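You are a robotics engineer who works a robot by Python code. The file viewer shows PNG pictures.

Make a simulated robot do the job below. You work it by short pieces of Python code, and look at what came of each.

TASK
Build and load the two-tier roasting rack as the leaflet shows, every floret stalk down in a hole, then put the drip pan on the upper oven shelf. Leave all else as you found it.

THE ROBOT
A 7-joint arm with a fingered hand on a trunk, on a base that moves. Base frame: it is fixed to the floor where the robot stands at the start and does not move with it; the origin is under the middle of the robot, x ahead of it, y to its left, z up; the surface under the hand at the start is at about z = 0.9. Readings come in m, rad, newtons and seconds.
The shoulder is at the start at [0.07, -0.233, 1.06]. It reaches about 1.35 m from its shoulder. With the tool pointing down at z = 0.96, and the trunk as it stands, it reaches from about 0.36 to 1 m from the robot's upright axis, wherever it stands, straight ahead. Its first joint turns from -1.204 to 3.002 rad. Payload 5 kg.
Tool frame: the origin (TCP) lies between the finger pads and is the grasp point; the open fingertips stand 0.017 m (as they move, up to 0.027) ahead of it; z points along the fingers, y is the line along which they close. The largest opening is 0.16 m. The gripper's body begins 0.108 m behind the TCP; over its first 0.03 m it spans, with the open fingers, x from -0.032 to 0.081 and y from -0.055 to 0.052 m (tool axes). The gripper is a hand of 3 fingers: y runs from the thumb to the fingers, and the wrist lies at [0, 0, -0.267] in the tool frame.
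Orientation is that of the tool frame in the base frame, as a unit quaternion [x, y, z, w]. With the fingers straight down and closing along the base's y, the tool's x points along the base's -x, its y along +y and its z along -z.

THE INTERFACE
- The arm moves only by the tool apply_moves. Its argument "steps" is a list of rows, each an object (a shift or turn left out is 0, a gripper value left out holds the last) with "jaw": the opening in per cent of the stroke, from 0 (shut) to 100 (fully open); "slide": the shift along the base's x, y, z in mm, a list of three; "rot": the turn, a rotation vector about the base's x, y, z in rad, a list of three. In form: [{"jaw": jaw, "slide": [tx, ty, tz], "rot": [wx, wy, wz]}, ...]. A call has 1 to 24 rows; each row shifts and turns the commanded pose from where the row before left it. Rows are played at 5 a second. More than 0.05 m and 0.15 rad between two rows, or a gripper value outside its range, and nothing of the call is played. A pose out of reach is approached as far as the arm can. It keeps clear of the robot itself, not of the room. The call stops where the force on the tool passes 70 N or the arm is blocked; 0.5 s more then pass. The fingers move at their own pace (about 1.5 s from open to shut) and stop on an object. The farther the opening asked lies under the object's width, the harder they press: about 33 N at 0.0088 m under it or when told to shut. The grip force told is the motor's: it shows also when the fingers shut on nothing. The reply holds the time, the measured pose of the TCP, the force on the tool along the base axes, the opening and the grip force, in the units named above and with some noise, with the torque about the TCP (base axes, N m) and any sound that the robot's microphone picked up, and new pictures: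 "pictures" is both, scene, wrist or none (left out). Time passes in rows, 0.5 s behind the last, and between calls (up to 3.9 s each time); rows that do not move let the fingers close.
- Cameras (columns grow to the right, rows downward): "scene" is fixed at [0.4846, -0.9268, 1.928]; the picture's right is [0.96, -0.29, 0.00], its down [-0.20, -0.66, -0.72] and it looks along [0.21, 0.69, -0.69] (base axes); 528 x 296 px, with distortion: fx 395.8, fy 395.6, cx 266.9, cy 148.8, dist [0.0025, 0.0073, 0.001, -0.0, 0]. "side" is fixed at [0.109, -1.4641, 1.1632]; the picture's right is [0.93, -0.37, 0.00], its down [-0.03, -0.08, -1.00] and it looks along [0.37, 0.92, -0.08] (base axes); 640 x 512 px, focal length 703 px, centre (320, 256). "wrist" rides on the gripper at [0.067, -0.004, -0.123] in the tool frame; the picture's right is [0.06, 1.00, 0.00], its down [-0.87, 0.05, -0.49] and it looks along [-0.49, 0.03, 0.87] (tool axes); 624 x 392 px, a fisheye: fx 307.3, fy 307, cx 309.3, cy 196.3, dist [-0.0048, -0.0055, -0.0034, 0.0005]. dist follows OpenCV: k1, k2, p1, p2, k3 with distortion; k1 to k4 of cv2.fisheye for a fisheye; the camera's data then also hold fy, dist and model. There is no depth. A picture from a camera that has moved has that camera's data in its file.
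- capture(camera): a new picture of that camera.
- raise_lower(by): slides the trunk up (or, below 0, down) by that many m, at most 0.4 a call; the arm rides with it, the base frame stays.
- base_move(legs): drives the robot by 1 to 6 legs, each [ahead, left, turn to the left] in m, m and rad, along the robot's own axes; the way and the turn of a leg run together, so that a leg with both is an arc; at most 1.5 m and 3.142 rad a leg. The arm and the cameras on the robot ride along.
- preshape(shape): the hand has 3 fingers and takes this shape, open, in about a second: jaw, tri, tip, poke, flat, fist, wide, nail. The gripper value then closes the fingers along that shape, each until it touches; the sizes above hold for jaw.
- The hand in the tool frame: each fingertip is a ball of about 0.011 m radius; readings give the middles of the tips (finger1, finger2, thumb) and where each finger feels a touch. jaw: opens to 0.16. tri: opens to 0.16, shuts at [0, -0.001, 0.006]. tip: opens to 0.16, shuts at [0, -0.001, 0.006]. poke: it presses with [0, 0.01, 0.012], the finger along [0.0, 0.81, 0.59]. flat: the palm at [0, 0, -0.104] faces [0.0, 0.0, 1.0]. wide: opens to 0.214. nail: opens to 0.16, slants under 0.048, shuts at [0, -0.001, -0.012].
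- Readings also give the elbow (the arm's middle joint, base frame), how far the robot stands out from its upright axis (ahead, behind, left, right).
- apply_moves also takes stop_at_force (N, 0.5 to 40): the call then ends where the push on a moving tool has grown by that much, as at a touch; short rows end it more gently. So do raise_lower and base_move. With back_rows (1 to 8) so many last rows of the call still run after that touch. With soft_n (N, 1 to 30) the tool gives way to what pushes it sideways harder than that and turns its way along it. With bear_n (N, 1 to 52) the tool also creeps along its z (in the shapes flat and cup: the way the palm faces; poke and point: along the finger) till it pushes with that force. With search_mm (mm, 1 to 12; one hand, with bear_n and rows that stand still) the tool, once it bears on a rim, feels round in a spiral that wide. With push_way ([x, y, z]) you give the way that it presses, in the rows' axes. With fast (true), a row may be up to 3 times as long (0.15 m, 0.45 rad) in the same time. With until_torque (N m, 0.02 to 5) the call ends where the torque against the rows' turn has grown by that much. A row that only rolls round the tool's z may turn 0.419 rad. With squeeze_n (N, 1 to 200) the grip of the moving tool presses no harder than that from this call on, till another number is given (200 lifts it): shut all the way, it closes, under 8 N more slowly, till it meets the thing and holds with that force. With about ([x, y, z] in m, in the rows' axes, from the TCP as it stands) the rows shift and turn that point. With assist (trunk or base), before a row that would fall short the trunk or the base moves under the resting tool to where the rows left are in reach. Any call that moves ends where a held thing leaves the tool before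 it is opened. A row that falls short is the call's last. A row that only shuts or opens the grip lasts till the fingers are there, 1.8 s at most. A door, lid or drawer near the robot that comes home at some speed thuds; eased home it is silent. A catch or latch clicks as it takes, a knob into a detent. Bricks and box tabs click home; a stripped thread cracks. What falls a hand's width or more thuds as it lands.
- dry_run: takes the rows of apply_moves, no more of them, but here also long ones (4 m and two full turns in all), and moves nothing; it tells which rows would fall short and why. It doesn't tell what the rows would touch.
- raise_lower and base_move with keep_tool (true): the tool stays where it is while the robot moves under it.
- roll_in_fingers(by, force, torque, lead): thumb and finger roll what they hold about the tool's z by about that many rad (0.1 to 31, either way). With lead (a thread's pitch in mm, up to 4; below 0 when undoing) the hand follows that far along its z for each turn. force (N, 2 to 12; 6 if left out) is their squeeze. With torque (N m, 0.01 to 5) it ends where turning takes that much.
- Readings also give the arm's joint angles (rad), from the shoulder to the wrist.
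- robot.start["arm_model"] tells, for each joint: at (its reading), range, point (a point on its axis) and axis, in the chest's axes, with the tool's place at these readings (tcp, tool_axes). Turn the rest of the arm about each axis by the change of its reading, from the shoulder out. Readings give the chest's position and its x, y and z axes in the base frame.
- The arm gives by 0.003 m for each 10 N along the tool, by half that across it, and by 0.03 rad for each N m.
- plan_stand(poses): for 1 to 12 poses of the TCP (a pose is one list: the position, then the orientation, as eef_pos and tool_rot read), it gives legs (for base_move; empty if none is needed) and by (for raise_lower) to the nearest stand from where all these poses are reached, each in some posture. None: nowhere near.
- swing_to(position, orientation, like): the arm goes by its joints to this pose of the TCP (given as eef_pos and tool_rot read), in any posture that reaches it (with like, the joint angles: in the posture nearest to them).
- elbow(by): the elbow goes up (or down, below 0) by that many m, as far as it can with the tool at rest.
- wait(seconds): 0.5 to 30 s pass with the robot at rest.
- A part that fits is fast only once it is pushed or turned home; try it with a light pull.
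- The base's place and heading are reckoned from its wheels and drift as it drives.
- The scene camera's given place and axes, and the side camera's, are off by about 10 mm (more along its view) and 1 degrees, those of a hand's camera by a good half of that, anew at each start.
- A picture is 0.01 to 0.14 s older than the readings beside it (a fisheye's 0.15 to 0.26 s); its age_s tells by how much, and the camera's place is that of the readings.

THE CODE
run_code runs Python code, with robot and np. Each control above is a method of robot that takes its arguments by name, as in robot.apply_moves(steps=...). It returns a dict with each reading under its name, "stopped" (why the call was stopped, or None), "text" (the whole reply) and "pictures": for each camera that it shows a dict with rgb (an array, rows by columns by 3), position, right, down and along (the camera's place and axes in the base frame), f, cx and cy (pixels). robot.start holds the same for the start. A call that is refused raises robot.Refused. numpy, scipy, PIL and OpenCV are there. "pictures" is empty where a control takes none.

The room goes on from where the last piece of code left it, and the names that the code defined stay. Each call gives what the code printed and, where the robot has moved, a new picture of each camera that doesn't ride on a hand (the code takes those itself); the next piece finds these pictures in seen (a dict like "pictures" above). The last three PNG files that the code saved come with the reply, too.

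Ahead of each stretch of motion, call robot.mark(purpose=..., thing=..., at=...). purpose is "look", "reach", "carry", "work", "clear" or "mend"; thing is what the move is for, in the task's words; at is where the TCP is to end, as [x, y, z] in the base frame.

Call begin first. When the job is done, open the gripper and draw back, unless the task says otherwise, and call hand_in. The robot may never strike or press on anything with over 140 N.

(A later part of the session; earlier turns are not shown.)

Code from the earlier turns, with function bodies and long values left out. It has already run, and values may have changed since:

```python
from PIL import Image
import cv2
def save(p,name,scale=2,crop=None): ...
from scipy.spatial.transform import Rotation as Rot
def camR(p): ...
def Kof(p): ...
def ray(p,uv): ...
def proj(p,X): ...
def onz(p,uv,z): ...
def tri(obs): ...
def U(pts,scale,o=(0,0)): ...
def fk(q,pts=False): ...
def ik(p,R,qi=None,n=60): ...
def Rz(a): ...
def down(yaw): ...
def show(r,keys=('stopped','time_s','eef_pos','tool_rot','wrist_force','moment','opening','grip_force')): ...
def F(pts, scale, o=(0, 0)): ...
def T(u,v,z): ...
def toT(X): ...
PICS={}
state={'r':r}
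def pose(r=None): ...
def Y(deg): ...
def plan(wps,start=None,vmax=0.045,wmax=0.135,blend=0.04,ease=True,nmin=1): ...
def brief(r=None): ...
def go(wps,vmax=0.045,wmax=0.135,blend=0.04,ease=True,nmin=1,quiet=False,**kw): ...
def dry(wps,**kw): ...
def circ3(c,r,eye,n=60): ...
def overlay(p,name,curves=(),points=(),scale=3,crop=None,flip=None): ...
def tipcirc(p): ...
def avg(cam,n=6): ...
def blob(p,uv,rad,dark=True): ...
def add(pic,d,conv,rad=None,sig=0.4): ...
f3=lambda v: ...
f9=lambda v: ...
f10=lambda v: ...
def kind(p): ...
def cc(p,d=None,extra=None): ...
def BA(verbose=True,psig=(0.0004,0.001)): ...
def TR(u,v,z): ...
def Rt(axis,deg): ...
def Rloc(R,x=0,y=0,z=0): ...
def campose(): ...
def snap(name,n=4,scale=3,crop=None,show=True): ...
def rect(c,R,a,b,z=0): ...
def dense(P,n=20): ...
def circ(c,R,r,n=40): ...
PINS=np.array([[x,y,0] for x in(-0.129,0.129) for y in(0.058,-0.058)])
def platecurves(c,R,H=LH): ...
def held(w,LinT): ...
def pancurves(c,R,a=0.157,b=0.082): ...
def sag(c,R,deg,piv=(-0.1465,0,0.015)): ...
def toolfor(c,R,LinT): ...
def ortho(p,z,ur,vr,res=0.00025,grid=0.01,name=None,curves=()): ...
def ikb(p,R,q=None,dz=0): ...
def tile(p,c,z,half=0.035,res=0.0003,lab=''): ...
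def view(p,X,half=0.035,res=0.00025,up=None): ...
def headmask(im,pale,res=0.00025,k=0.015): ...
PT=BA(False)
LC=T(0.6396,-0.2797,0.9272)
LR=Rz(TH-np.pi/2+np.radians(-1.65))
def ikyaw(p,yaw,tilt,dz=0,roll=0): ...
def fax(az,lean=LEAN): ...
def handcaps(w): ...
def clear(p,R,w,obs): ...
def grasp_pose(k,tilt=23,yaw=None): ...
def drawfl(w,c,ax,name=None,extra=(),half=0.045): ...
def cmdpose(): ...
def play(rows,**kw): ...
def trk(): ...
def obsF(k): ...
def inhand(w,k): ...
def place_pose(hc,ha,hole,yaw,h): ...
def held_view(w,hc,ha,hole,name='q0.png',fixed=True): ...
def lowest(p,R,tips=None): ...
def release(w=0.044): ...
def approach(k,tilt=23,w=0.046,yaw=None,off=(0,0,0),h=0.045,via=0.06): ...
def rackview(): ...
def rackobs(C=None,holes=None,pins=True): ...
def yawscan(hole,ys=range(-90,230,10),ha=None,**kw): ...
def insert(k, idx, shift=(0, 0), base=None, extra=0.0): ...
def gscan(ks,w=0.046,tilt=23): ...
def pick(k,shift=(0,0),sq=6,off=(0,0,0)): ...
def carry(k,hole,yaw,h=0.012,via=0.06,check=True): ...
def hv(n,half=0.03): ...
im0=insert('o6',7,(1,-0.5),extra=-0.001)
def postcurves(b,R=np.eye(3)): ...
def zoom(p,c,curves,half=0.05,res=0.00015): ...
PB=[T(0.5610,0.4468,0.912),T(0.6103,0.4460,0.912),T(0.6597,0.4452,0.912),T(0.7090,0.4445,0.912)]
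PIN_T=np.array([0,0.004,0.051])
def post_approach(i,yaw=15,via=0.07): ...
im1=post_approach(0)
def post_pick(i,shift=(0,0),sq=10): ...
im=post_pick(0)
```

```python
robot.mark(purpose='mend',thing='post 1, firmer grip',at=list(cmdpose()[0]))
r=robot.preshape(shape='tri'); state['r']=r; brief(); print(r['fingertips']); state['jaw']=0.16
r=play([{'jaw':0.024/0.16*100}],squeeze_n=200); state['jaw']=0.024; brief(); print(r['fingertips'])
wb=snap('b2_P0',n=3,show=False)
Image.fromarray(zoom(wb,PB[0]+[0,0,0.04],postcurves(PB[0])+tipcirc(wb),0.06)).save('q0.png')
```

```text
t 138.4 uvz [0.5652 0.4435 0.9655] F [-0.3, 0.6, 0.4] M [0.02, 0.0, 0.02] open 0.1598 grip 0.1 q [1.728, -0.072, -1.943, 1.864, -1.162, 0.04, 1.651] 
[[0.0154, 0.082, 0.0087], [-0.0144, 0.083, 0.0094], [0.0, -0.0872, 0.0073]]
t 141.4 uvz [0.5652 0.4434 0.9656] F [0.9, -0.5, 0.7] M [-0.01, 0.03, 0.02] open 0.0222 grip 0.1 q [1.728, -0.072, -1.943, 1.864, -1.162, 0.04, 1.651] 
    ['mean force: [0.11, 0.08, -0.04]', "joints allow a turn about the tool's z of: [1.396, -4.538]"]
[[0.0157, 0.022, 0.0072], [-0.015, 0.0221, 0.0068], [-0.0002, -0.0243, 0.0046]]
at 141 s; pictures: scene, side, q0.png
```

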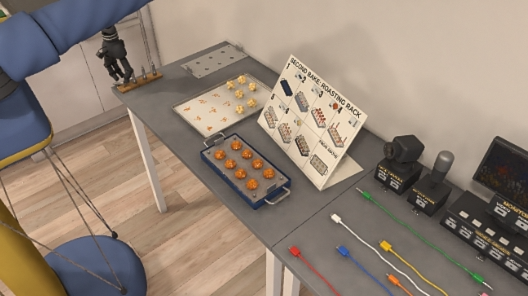

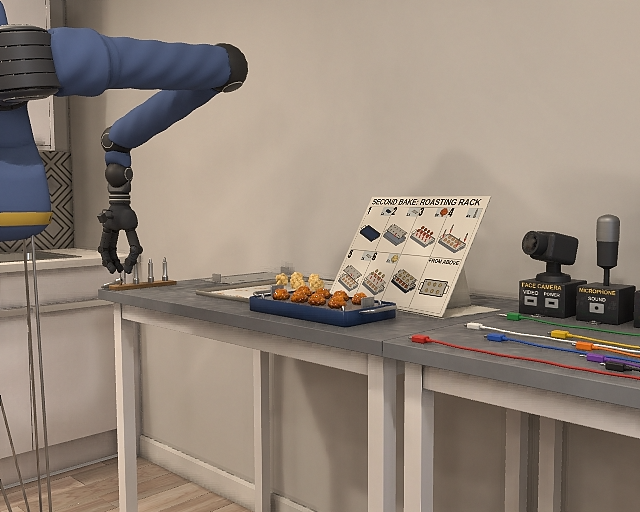

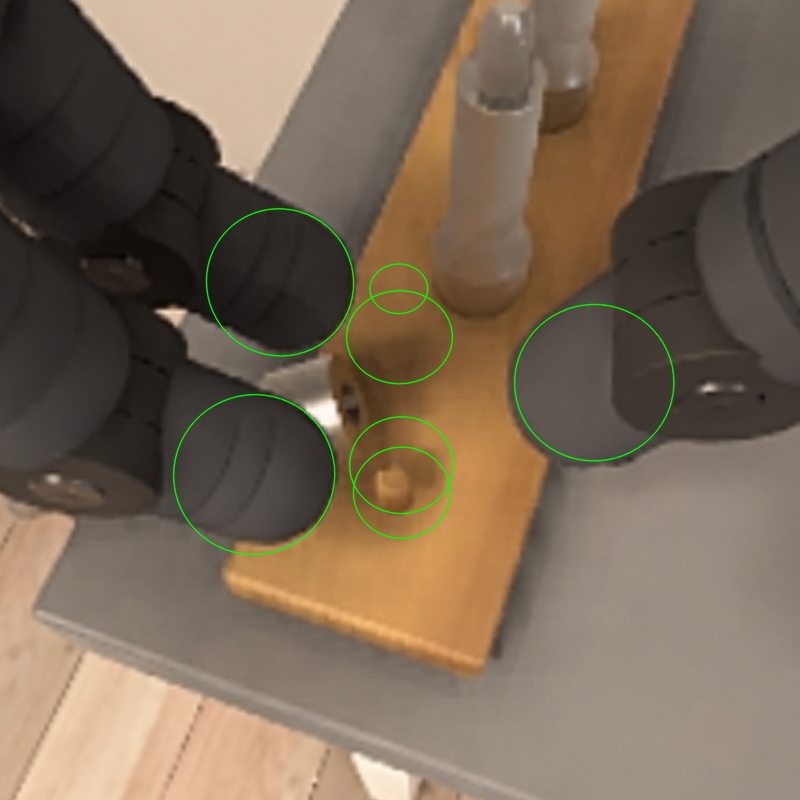

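```python
wb=snap('b3_P0',n=6); s_=cc(avg('scene',8)); d_=cc(avg('side',8))
save(s_,'q1.png',16,(95,55,165,105)); save(d_,'q2.png',14,(85,245,185,305))
```

```text
at 141 s; pictures: b3_P0.png, q1.png, q2.png
```

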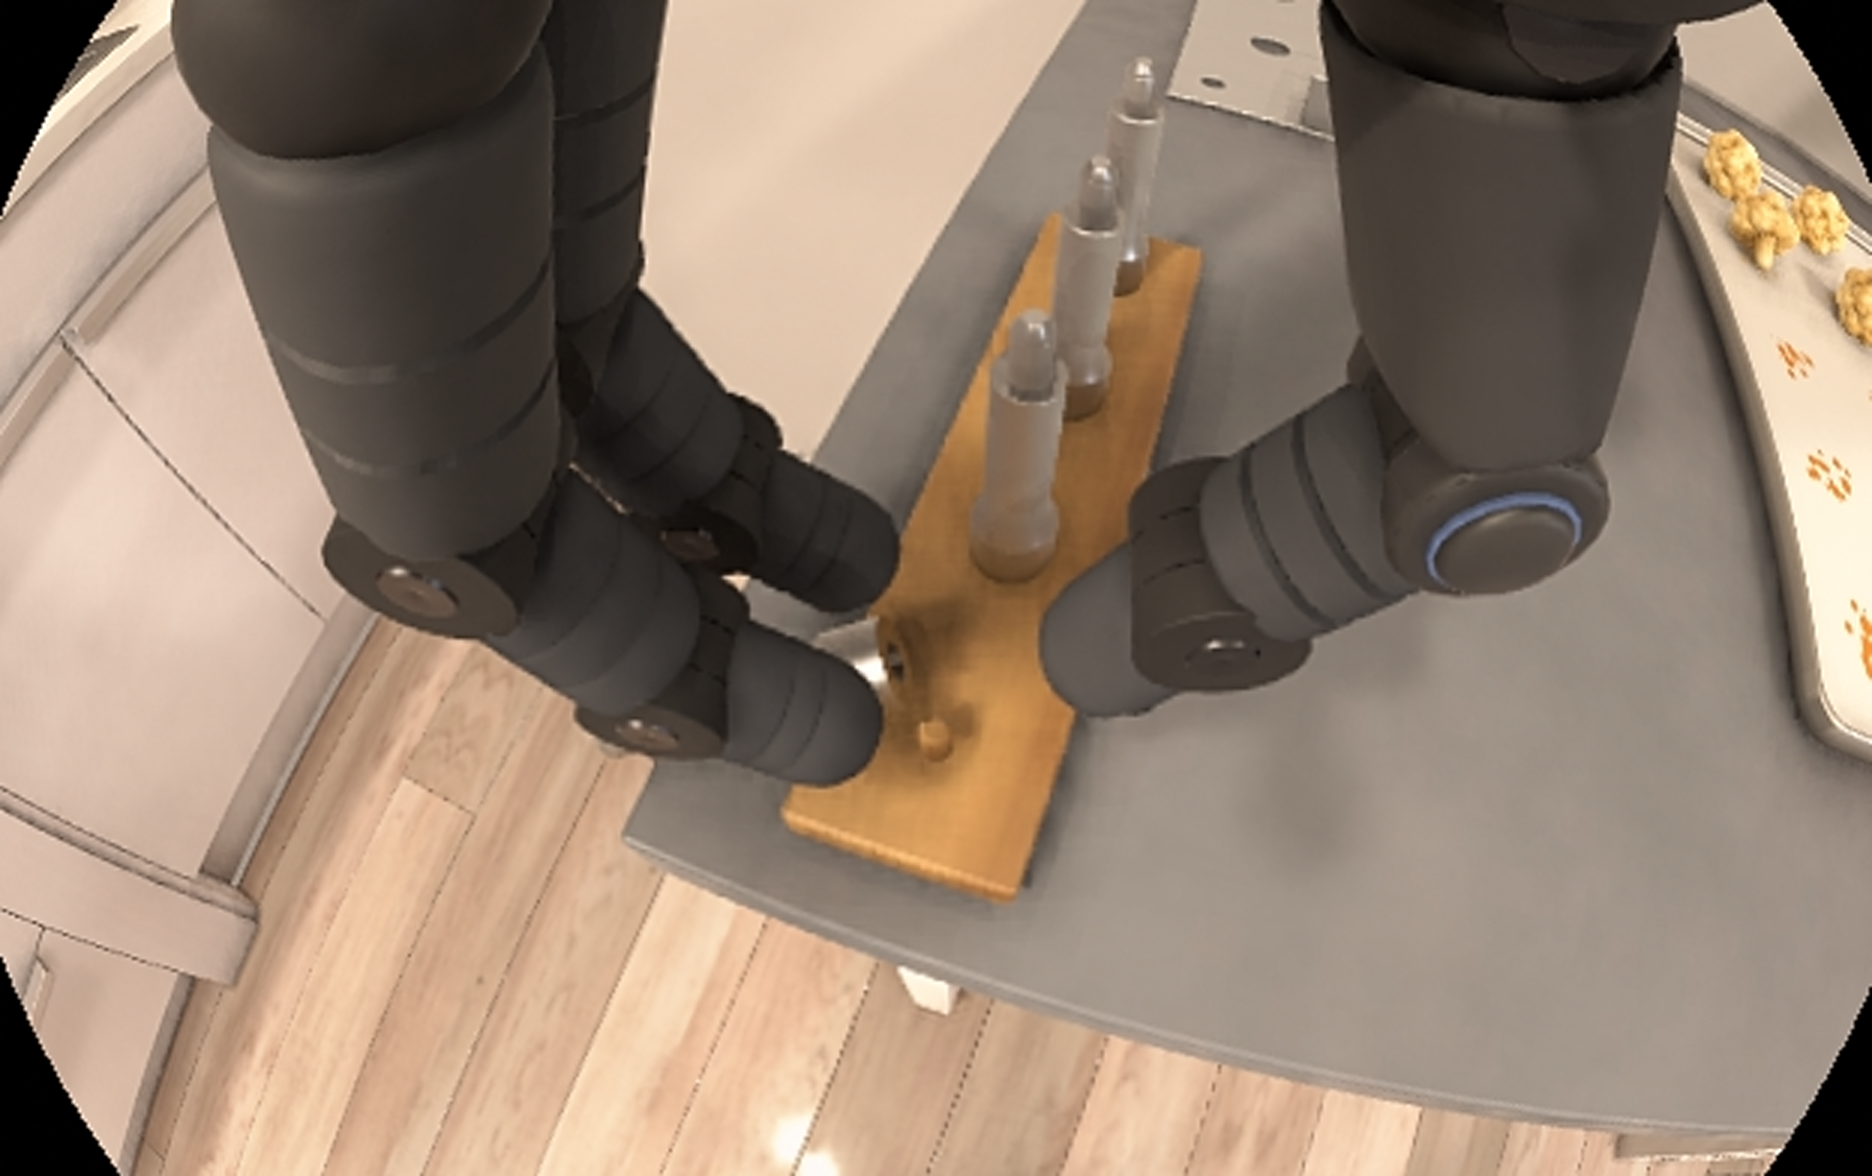

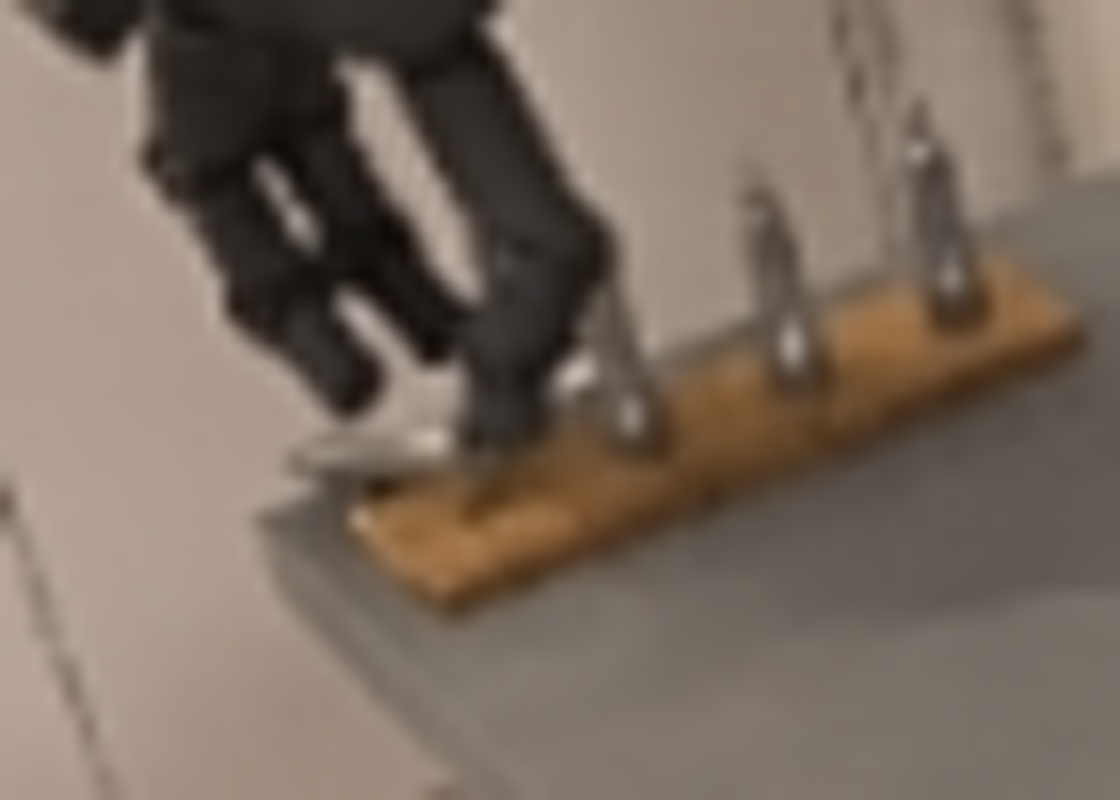

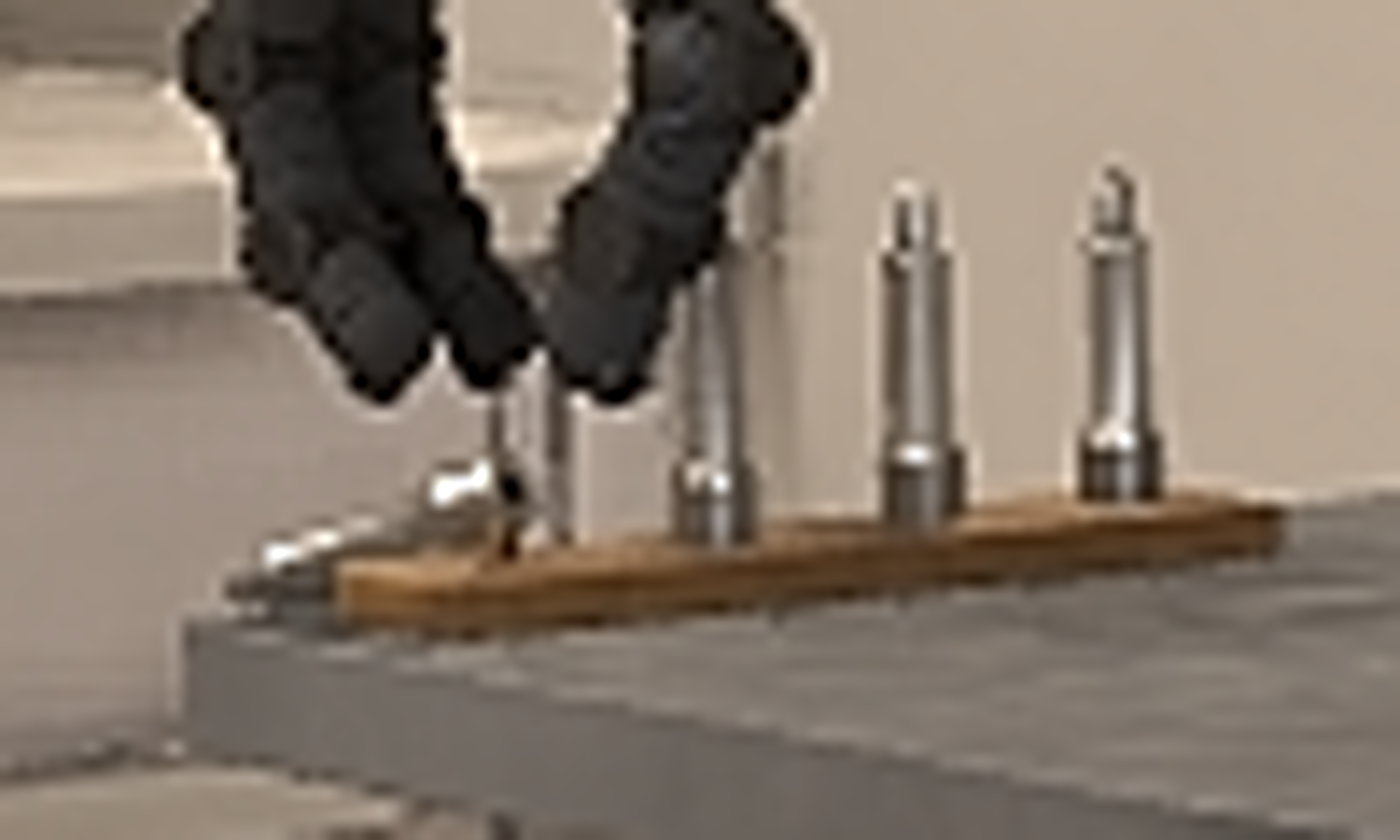

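```python
fd=lambda v:U(v,14,(85,245)); fs=lambda v:U(v,16,(95,55))
A_,e=tri([(wb,f3((893,662))),(d_,fd((507,487)))]);print(toT(A_),e)
B_,e=tri([(wb,f3((604,750))),(d_,fd((230,590))),(s_,fs((288,463)))]);print(toT(B_),e)
ax=(B_-A_);print(np.linalg.norm(ax),toT(ax/np.linalg.norm(ax)))
def frame_z(a):
    a=a/np.linalg.norm(a); x=np.cross(a,[0,0,1.]) if abs(a[2])<0.99 else np.cross([0,1.,0],a); x/=np.linalg.norm(x); return np.c_[x,np.cross(a,x),a]
cs=postcurves(A_,frame_z(ax))
Image.fromarray(np.hstack([zoom(p,(A_+B_)/2,cs,0.05,0.00016) for p in(wb,d_,s_)])).save('q0.png')
print('table corner',toT(onz(wb,f3((622,834)),0.902)),toT(onz(wb,f3((815,450)),0.902)),'strip',toT(onz(wb,f3([(783,812),(1012,892),(1203,252),(1056,213)]),0.912)))
print('peg',toT(onz(wb,f3((935,745)),0.913)))
```

```text
[0.57   0.4603 0.9255] [array([-0.8,  0.8]), array([-0.2,  0.1])]
[0.5382 0.5189 0.9025] [array([-1.3,  1.8]), array([-0.3, -0.1]), array([-0.1,  0.2])]
0.07058341796500123 [-0.4501  0.831  -0.327 ]
table corner [[0.5209 0.5067 0.902 ]] [[0.629  0.5058 0.902 ]] strip [[0.5366 0.4727 0.912 ]
 [0.5362 0.4248 0.912 ]
 [0.7328 0.4222 0.912 ]
 [0.7339 0.4694 0.912 ]]
peg [[0.5599 0.4487 0.913 ]]
at 141 s; pictures: q0.png
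```

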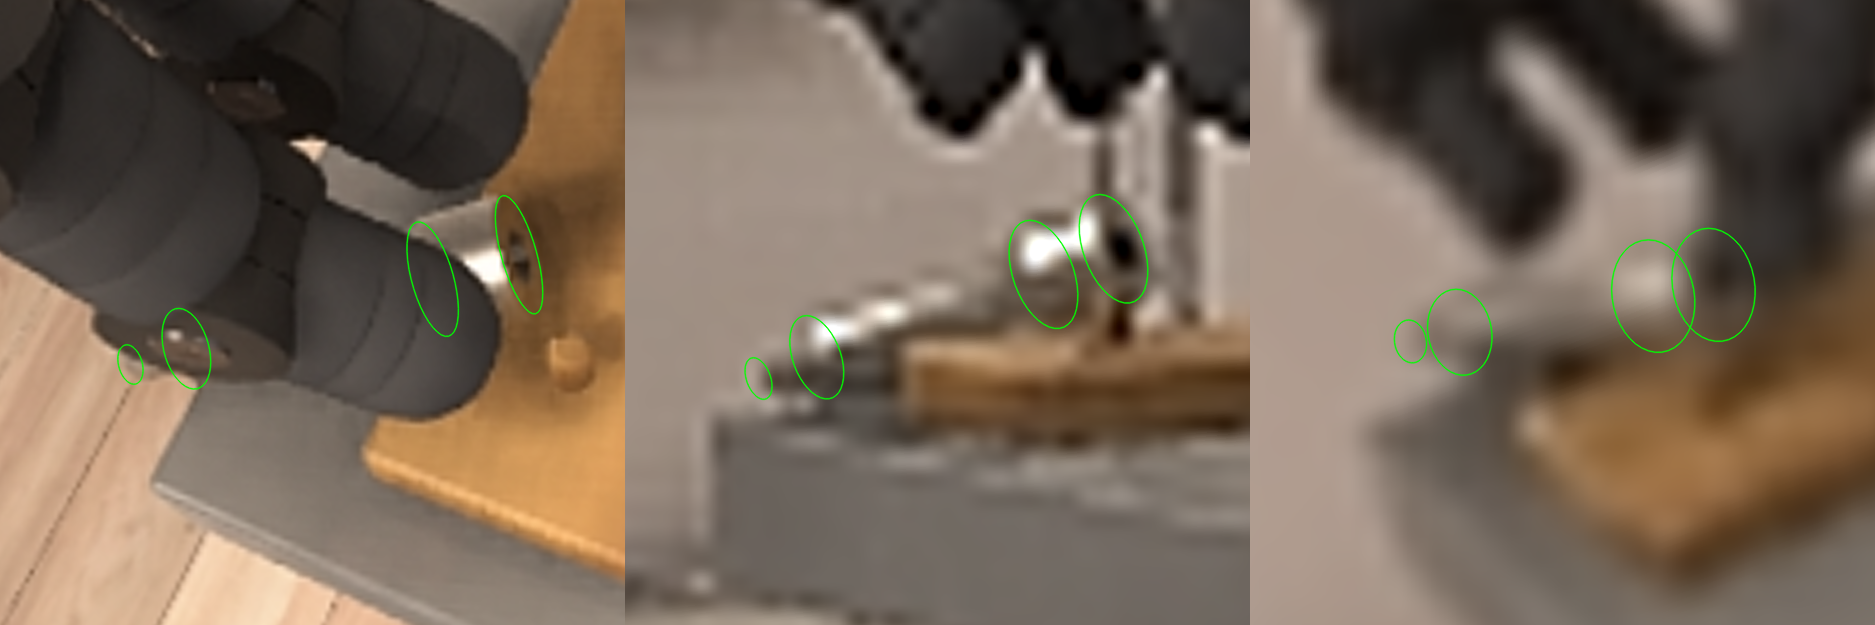

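```python
PA=T(0.570,0.4603,0.9255); Pax=T(-0.46,0.84,-0.285); Pax/=np.linalg.norm(Pax)
def lying_pose(PA,Pax,s=0.039):
    x=Pax; y=np.cross([0,0,-1.],x); y/=np.linalg.norm(y); R=np.c_[x,y,np.cross(x,y)]
    return PA+Pax*s-R@[0,-0.0005,0.007],R
pg,Rg=lying_pose(PA,Pax); print(toT(pg),toT(Rg.T))
p,R=cmdpose()
wps=[(p+T(0,0.01,0.045),R),(pg+[0,0,0.07],Rg),(pg,Rg)]
dry(wps); print(ikb(pg,Rg))
PINW=[LC+LR@h for h in PINS]; print(toT(np.array(PINW)))
def horiz(az):
    z=T(np.cos(np.radians(az)),np.sin(np.radians(az)),0); x=np.array([0,0,1.]); return np.c_[x,np.cross(z,x),z]
for i in(1,3):
  for az in(-60,-45,-30,-15,0,20,45):
    Rh=horiz(az); ph=PINW[i]+[0,0,0.041]-Rh[:,2]*0.007
    res_=[ikb(ph,Rh,q) for q in([1.6,0.6,-2.0,2.1,-1,-1.2,1.5],[1.6,0.6,-2.0,2.1,1,1.2,-1],[0.8,0.3,-1,2,0,-1,1.5])]
    print(i,az,round(clear(ph,Rh,0.022,rackobs())*1000),[(q.round(2).tolist(),round(m,2)) for q,e,m in res_ if e<2e-3][:2])
```

```text
[0.5515 0.4951 0.9211] [[-0.4604  0.8407 -0.2852]
 [ 0.8771  0.4803  0.    ]
 [ 0.137  -0.2502 -0.9585]]
14 every row is in reach
fingertips at the last pose, as now bent (base frame): [[0.311, 0.7, 0.911], [0.334, 0.682, 0.919], [0.294, 0.655, 0.917]]
(array([ 1.6649, -0.3557, -2.0012,  1.6304, -1.3901,  0.0319,  3.002 ]), np.float64(0.010137776059679261), np.float64(0.0))
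[[ 0.7013 -0.1524  0.9272]
 [ 0.5853 -0.1491  0.9272]
 [ 0.6939 -0.4103  0.9272]
 [ 0.5779 -0.407   0.9272]]
1 -60 9 [([-0.25, -0.18, -0.26, 2.1, 1.2, 0.11, 1.19], np.float64(0.22))]
1 -45 9 [([-0.36, 0.01, -0.32, 2.2, 1.08, -0.04, 1.28], np.float64(0.32))]
1 -30 9 [([-0.52, -0.16, 0.01, 2.27, 0.43, -0.1, 1.38], np.float64(0.24)), ([-0.43, 0.32, -0.41, 2.26, 1.04, -0.17, 1.48], np.float64(0.26))]
1 -15 6 [([-0.26, 0.85, -0.84, 2.27, 1.3, -0.26, 1.79], np.float64(0.17)), ([-0.58, -0.09, 0.19, 2.29, 0.05, -0.14, 1.59], np.float64(0.22))]
1 0 3 [([0.02, 1.16, -1.26, 2.24, 1.31, -0.21, 2.08], np.float64(0.15)), ([-0.32, 1.06, -0.81, 2.25, 1.09, -0.17, 2.06], np.float64(0.26))]
1 20 -3 [([0.53, 1.35, -1.82, 2.15, 1.16, 0.02, 2.4], np.float64(0.31)), ([-0.25, 1.31, -0.9, 2.17, 0.92, 0.07, 2.36], np.float64(0.35))]
1 45 -14 [([0.75, 1.45, -1.89, 1.99, 0.83, 0.45, 2.62], np.float64(0.38)), ([-0.37, 1.39, -0.6, 2.01, 0.57, 0.5, 2.54], np.float64(0.46))]
3 -60 0 [([-0.27, 0.13, 0.06, 2.08, 1.05, -0.25, 1.43], np.float64(0.41))]
3 -45 4 [([-0.45, 0.48, -0.07, 2.13, 1.05, -0.36, 1.74], np.float64(0.39))]
3 -30 8 [([0.03, -0.39, 1.18, 2.14, -0.7, -0.27, 1.57], np.float64(0.01)), ([-0.59, 0.9, -0.24, 2.12, 1.11, -0.37, 2.11], np.float64(0.35))]
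3 -15 7 [([-0.25, -0.1, 0.95, 2.09, -0.69, -0.13, 1.87], np.float64(0.3)), ([-0.54, 1.31, -0.59, 2.05, 1.27, -0.28, 2.46], np.float64(0.19))]
3 0 9 [([0.6, 1.49, -1.94, 1.95, 1.37, -0.12, 2.71], np.float64(0.1)), ([-0.37, 1.48, -0.89, 1.96, 1.27, -0.08, 2.69], np.float64(0.2))]
3 20 9 [([0.75, 1.55, -2.03, 1.78, 1.21, 0.27, 2.91], np.float64(0.09)), ([-0.33, 1.54, -0.92, 1.79, 1.18, 0.28, 2.9], np.float64(0.1))]
3 45 9 []
at 141 s; pictures: scene, side
```

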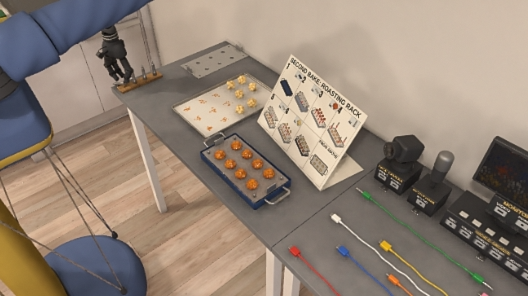

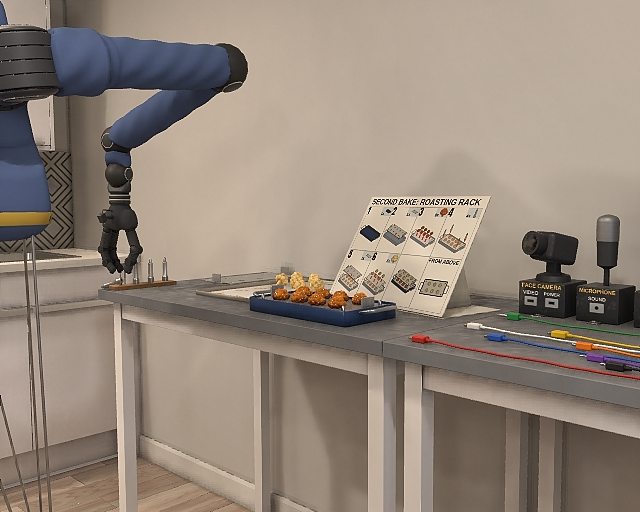

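```python
azf=np.degrees(np.arctan2(-toT(Pax)[1],-toT(Pax)[0])); print(azf)
G=PA+Pax*0.045
for t in (30,40,45,50,55,60):
    R=Rloc(Y(azf+180),y=t); q,e,m=ikyaw(G-R[:,2]*0.006,azf+180,t); print('pick',t,q.round(2),round(e,4),round(m,2),'angle',round(np.degrees(np.arccos(-Pax@R[:,2]))))
for i in range(4):
    out=[]
    for y in (0,20,40,60,80,100,120):
        q,e,m=ikyaw(PINW[i]+[0,0,0.06],y,-58); R=Rloc(Y(y),y=-58)
        out.append(('%5.2f'%m if e<2e-3 else '  -- ')+'/%d'%round(1000*clear(PINW[i]+[0,0,0.047],R,0.03,rackobs())))
    print('pin',i,' '.join(out))
```

```text
-61.2940474565989
pick 30 [ 1.68 -0.4  -2.1   1.51 -1.47  0.1  -0.08] 0.0873 0.0 angle 77
pick 40 [ 1.7  -0.4  -2.21  1.44 -1.47  0.18 -0.06] 0.1678 0.0 angle 67
pick 45 [ 1.7  -0.4  -2.26  1.41 -1.47  0.21 -0.05] 0.2063 0.0 angle 62
pick 50 [ 1.69 -0.4  -2.32  1.38 -1.47  0.24 -0.04] 0.2442 0.0 angle 57
pick 55 [ 1.67 -0.4  -2.39  1.35 -1.47  0.28 -0.03] 0.282 0.0 angle 52
pick 60 [ 1.65 -0.4  -2.46  1.33 -1.47  0.31 -0.02] 0.3202 0.0 angle 47
pin 0  0.20/14  0.28/9  0.41/2  0.57/3  0.70/8  0.64/6  0.35/0
pin 1  0.03/11  0.11/9  0.24/11  0.38/14  0.53/14  0.66/9  0.35/11
pin 2  0.46/-1  0.52/-2  0.56/1  0.62/7  0.59/2  0.01/1   -- /7
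pin 3  0.27/6  0.31/14  0.38/14  0.50/13  0.58/14  0.17/14   -- /11
at 141 s; pictures: none, as the robot has not moved
```

```python
HND=[]
for s in(-1,1):
    pts=np.array([[s*0.157,0.04,0.0],[s*0.192,0.04,0.009],[s*0.192,-0.04,0.009],[s*0.157,-0.04,0.0]])
    HND+=[(LC+LR@x,0.0045) for x in dense(pts,15)]
for i,azs in((3,(20,35,50,60,70,80,90,105,120)),(2,(90,105,120,135))):
  for az in azs:
    Rh=horiz(az); ph=PINW[i]+[0,0,0.041]-Rh[:,2]*0.007
    q,e,m=ikb(ph,Rh,[1.7,1.4,-2.1,1.5,-0.6,1.3,2.4]); _,_,ps,_=fk(q,True)
    r_=state['r']; W=toT(np.array(r_['chest position'])+ps@np.array(r_['chest axes']))
    print(i,az,round(clear(ph,Rh,0.022,rackobs()+HND)*1000),q.round(2),round(e,4),round(m,2),'elbow',W[3].round(2),'wrist',W[5].round(2))
```

```text
3 20 9 [ 0.7   1.55 -1.98  1.78  1.21  0.27  2.91] 0.0 0.09 elbow [ 0.11 -0.57  1.38] wrist [ 0.32 -0.5   0.97]
3 35 5 [ 0.7   1.53 -1.92  1.63  1.17  0.57  3.  ] 0.0129 0.0 elbow [ 0.11 -0.57  1.37] wrist [ 0.35 -0.56  0.97]
3 50 -1 [ 0.38  1.49 -1.5   1.46  1.14  0.89  3.  ] 0.0521 0.0 elbow [ 0.12 -0.57  1.35] wrist [ 0.4  -0.62  0.97]
3 60 -1 [-0.27  1.4  -0.6   1.4   0.8   1.21  3.  ] 0.0183 0.0 elbow [ 0.09 -0.56  1.3 ] wrist [ 0.44 -0.64  0.97]
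3 70 -2 [-0.22  1.36 -0.46  1.34  0.27  1.43  2.7 ] 0.0 0.31 elbow [ 0.09 -0.55  1.29] wrist [ 0.48 -0.66  0.97]
3 80 -9 [ 0.29  1.38 -0.97  1.25 -0.03  1.6   2.42] 0.0 0.41 elbow [ 0.15 -0.55  1.3 ] wrist [ 0.53 -0.68  0.97]
3 90 -13 [ 1.02  1.32 -1.79  1.14 -0.27  1.77  2.11] 0.0 0.24 elbow [ 0.23 -0.55  1.33] wrist [ 0.58 -0.68  0.97]
3 105 -11 [ 1.24  1.19 -2.14  1.02  0.01  1.97  2.26] 0.0 0.04 elbow [ 0.31 -0.52  1.33] wrist [ 0.65 -0.67  0.97]
3 120 -14 [ 1.33  1.05 -2.38  0.91  0.13  2.01  2.24] 0.0552 0.0 elbow [ 0.38 -0.48  1.33] wrist [ 0.72 -0.65  0.97]
2 90 5 [ 1.03  1.13 -1.73  0.85 -0.23  1.87  2.25] 0.0 0.14 elbow [ 0.32 -0.5   1.28] wrist [ 0.69 -0.68  0.97]
2 105 6 [ 1.11  0.96 -1.93  0.6  -0.04  2.01  2.33] 0.0574 0.0 elbow [ 0.4  -0.45  1.26] wrist [ 0.77 -0.68  0.97]
2 120 -29 [ 1.03  0.65 -2.1   0.03 -0.01  2.01  2.18] 0.1994 0.0 elbow [ 0.48 -0.32  1.17] wrist [ 0.83 -0.65  0.96]
2 135 -59 [ 1.23  0.7  -2.57  0.41  0.02  2.01  1.92] 0.2466 0.0 elbow [ 0.5  -0.36  1.25] wrist [ 0.86 -0.6   0.97]
at 141 s; pictures: none, as the robot has not moved
```

```python
robot.mark(purpose='mend',thing='fallen post',at=list(pg))
p,R=cmdpose()
r=go([(p+T(-0.003,0.012,0.04),R),(pg+[0,0,0.085],Rg,0.028),(pg+[0,0,0.045],Rg,0.028)]); trk()
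wa=snap('l_a',n=5); d_=cc(avg('side',6)); s_=cc(avg('scene',6))
cs=postcurves(PA,frame_z(Pax))
Image.fromarray(np.hstack([zoom(p,PA+Pax*0.035,cs,0.05,0.00016) for p in(wa,d_,s_)])).save('q0.png')
```

```text
t 145.2 uvz [0.5542 0.4931 0.9933] F [-0.6, -0.3, -0.2] M [0.04, -0.01, 0.01] open 0.0263 grip 0.0 q [1.749, -0.328, -1.904, 1.681, -1.454, 0.103, 3.018] 
    ['out of reach, approached as far as the arm can: row 13 (row 13: joint 5, 7 at its end (1 is at the shoulder); short by 0.012 m and 0.017 rad)', "joints allow a turn about the tool's z of: [0.0, -6.109]"]
    err mm [ 2.6 -1.9 27.2] deg [-0.35  0.72  1.13] rows 14
    cam-cmd mm [ 4.1 -0.9 28. ] deg [-0.09  0.68  1.22]
at 145 s; pictures: scene, side, l_a.png, q0.png
```

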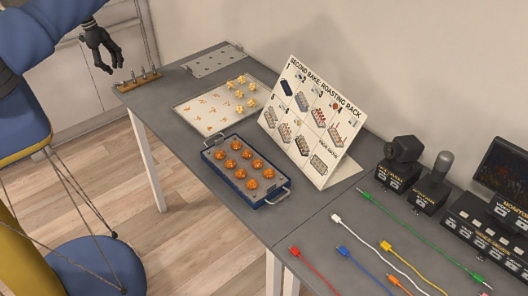

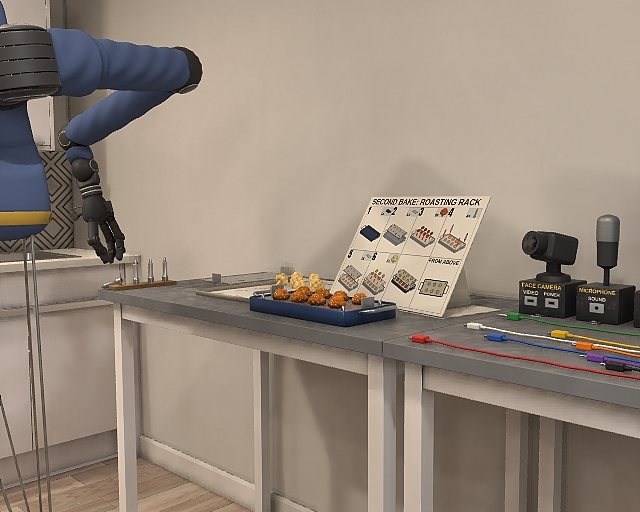

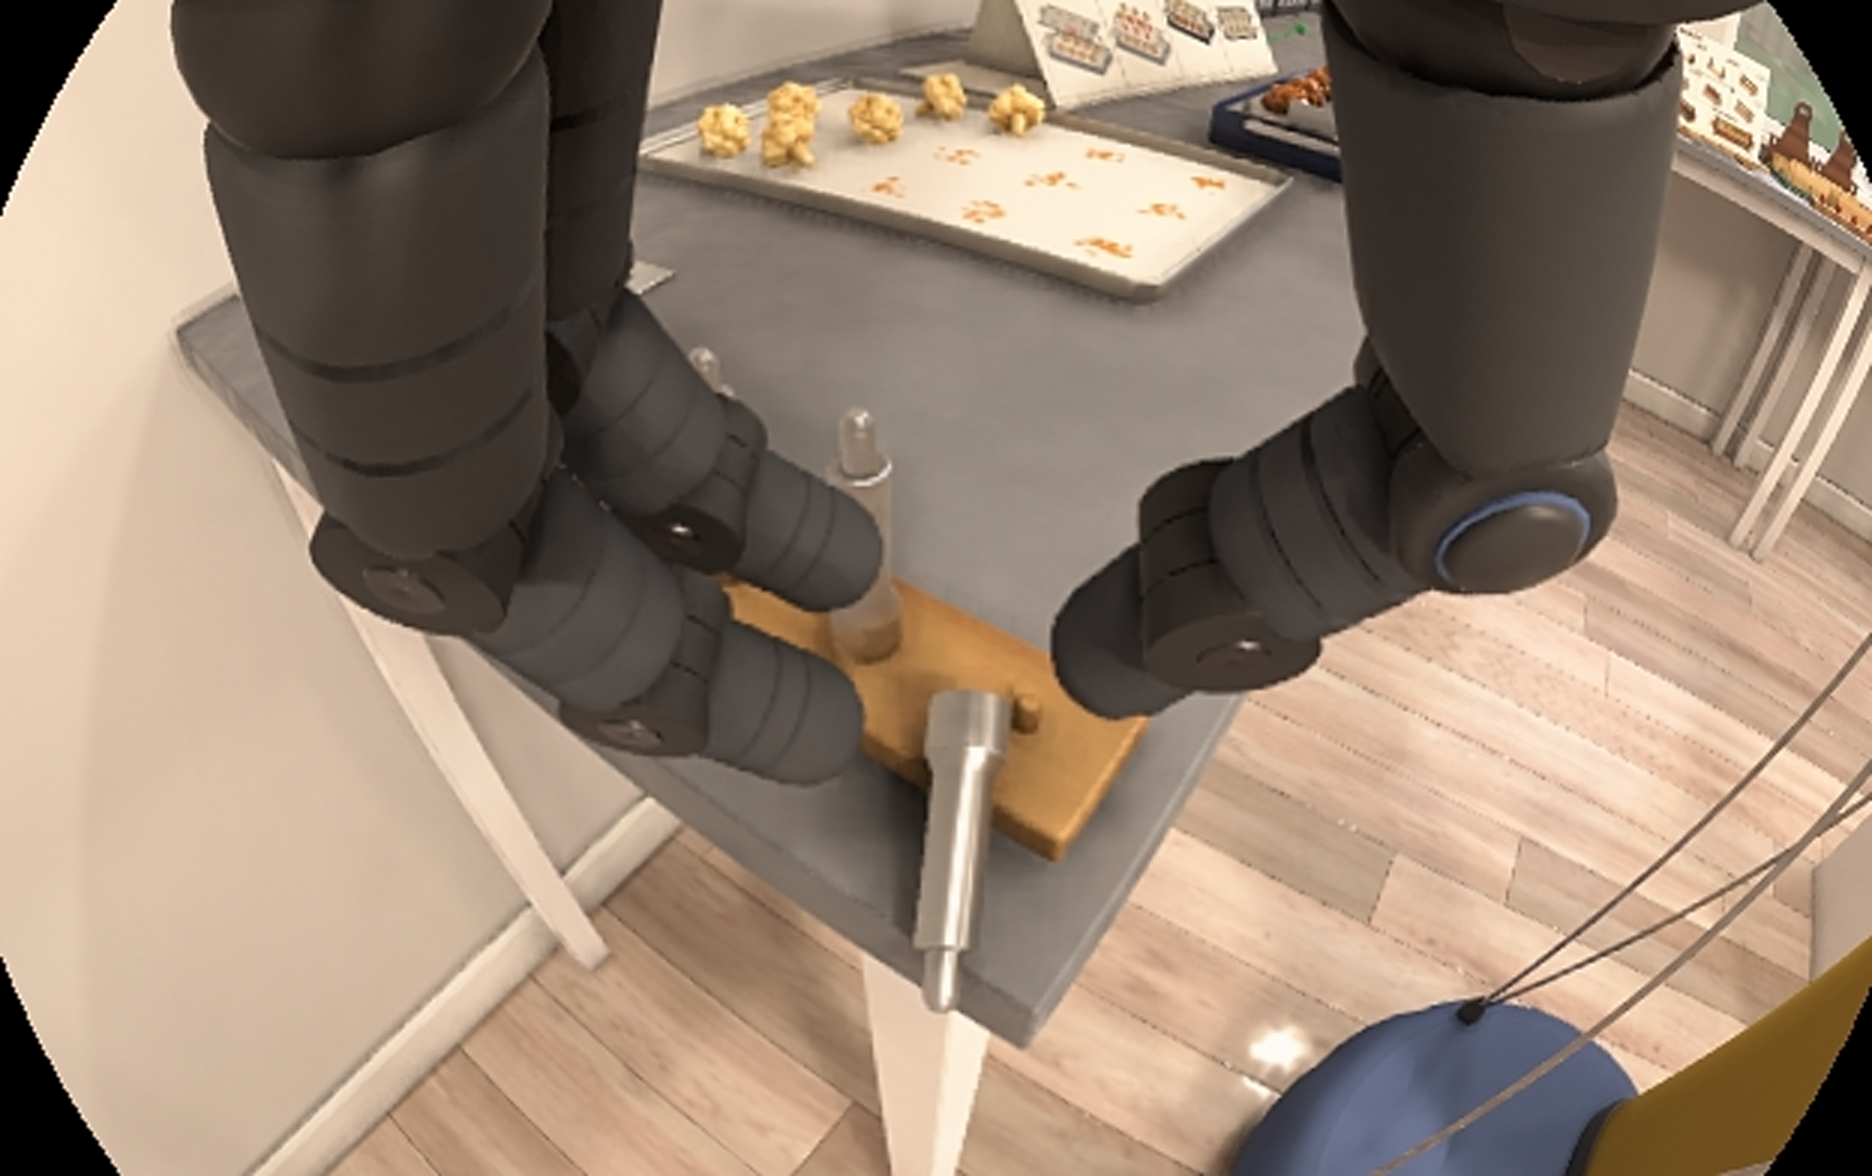

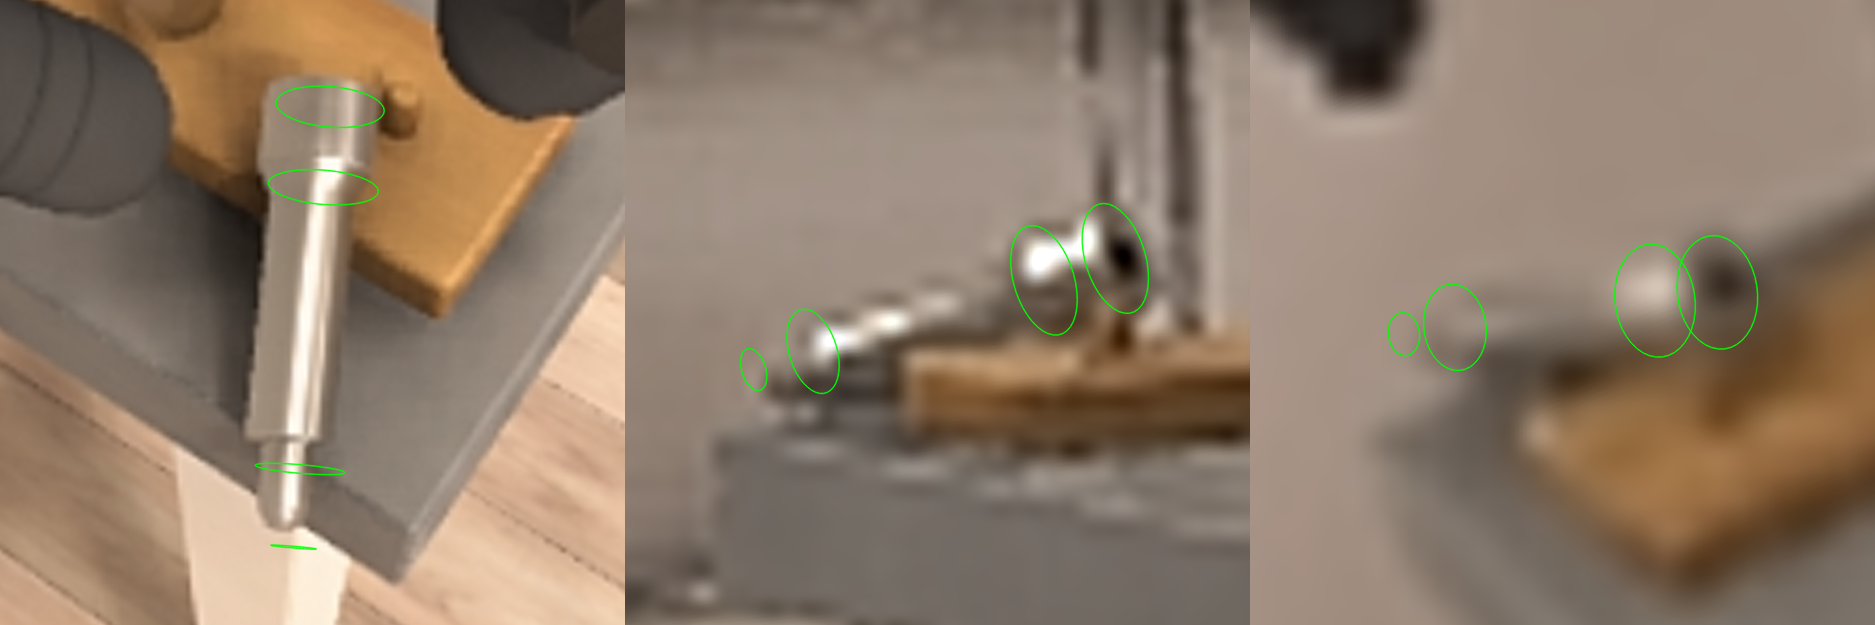

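```python
def resync():
    p1,R1=pose(); p2,R2=campose(); state['cmd']=((p1+p2)/2,Rot.from_matrix([R1,R2]).mean().as_matrix())
resync()
def zpt(p,c,q,half=0.05,res=0.00016):
    wr=kind(p)=='wrist'; im,to3,to2=view(p,c,half,res,up=p['down'] if wr else -p['down']); return proj(p,to3(q))[0]
c0=PA+Pax*0.035
A_,e=tri([(wa,zpt(wa,c0,(323,98))),(wb,f3((893,662))),(d_,zpt(d_,c0,(1121-625,252))),(s_,zpt(s_,c0,(1722-1250,283)))]);print(toT(A_),e)
B_,e=tri([(wa,zpt(wa,c0,(281,524))),(wb,f3((604,750))),(d_,zpt(d_,c0,(760-625,388)))]);print(toT(B_),e,np.linalg.norm(B_-A_))
PA=A_; Pax=(B_-A_)/np.linalg.norm(B_-A_); print(toT(Pax),np.degrees(np.arctan2(toT(Pax)[1],toT(Pax)[0]))-180,np.degrees(np.arcsin(Pax[2])))
Image.fromarray(np.hstack([zoom(p,PA+Pax*0.035,postcurves(PA,frame_z(Pax)),0.05,0.00016) for p in(wa,d_,s_)])).save('q0.png')
G=PA+Pax*0.038
for y in(-61,-58,-55):
  for t in(-16,-12,-8):
    R=Rloc(Y(y),y=t); pg=G-R@[0,-0.0005,0.007]; q,e,m=ikb(pg,R)
    print(y,t,q.round(2),round(e,4),robot.dry_run(steps=plan([(pg,R)],vmax=0.015)[0])['text'].split('\n')[0][:110])
```

```text
[0.5707 0.4602 0.9264] [array([-0.8, -0.8]), array([-1.2,  2.4]), array([-0.1,  0. ]), array([-0.1,  0.1])]
[0.5382 0.519  0.9025] [array([-2.6, -3.2]), array([-1.2,  1.9]), array([ 0.4, -0.2])] 0.07126395917465757
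[-0.4558  0.8245 -0.3353] -61.06582069014635 -19.59079568265825
-61 -16 [ 1.67 -0.35 -2.    1.64 -1.38  0.03  3.  ] 0.0084 every row is in reach
-61 -12 [ 1.66 -0.3  -1.99  1.67 -1.32  0.02  3.  ] 0.0043 every row is in reach
-61 -8 [ 1.66 -0.25 -1.98  1.7  -1.27  0.01  3.  ] 0.0 every row is in reach
-58 -16 [ 1.7  -0.36 -2.04  1.66 -1.32  0.04  3.  ] 0.0 every row is in reach
-58 -12 [ 1.69 -0.31 -2.01  1.68 -1.29  0.03  2.98] 0.0 every row is in reach
-58 -8 [ 1.67 -0.25 -1.98  1.71 -1.26  0.01  2.95] 0.0 every row is in reach
-55 -16 [ 1.71 -0.36 -2.04  1.67 -1.32  0.03  2.96] 0.0 every row is in reach
-55 -12 [ 1.69 -0.3  -2.01  1.69 -1.29  0.01  2.94] 0.0 every row is in reach
-55 -8 [ 1.67 -0.25 -1.99  1.71 -1.25  0.    2.91] 0.0 every row is in reach
at 145 s; pictures: scene, side, q0.png
```

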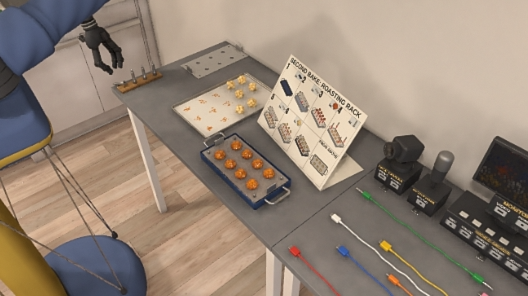

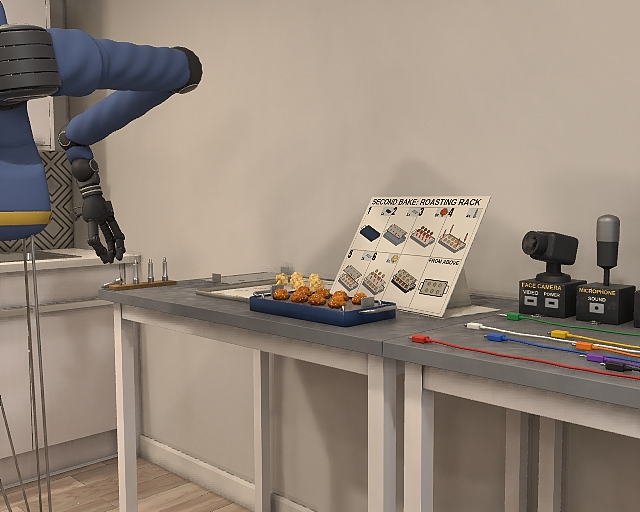

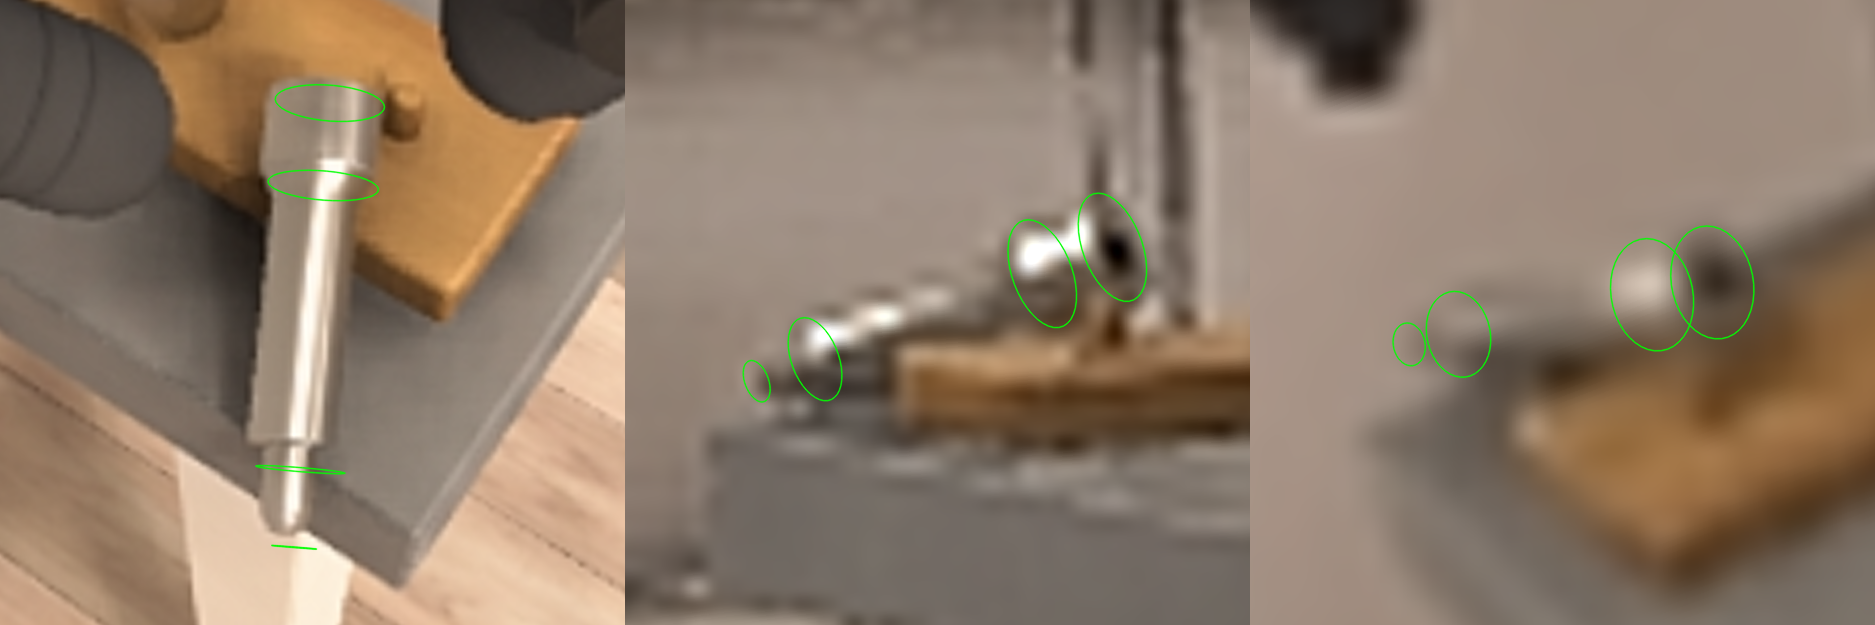

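```python
Rg=Rloc(Rloc(Y(-60),y=-16),x=6)
yh=Y(-61)[:,1]
G=PA+Pax*0.037+yh*0.0017+[0,0,0.003]
pg=G-Rg@[0,-0.002,0.006]
wps=[(pg+[0,0,0.022],Rg,0.018)]; dry(wps+[(pg,Rg,0.018)],vmax=0.015)
r=go(wps,vmax=0.02); trk()
wa=snap('l_b',n=3,show=False)
PA2=PA+yh*0.0017-Pax*0.001
Image.fromarray(zoom(wa,PA+Pax*0.035,postcurves(PA2,frame_z(Pax))+[circ3(pg+Rg@np.array(t),0.0105,wa['position']) for t in r['fingertips']],0.05,0.00012)).save('q0.png')
```

```text
7 every row is in reach
fingertips at the last pose, as now bent (base frame): [[0.315, 0.702, 0.909], [0.339, 0.685, 0.917], [0.296, 0.655, 0.92]]
t 146.7 uvz [0.5576 0.4933 0.9447] F [1.0, 0.2, -0.7] M [0.01, 0.05, -0.01] open 0.0172 grip 0.0 q [1.745, -0.37, -2.012, 1.595, -1.356, 0.209, 2.972] 
    ["joints allow a turn about the tool's z of: [0.0, -5.934]"]
    err mm [ 0.8 -1.   0.2] deg [ 0.06 -0.02  0.03] rows 4
    cam-cmd mm [-0.  -0.6 -0.4] deg [0.11 0.05 0.03]
at 147 s; pictures: scene, side, q0.png
```

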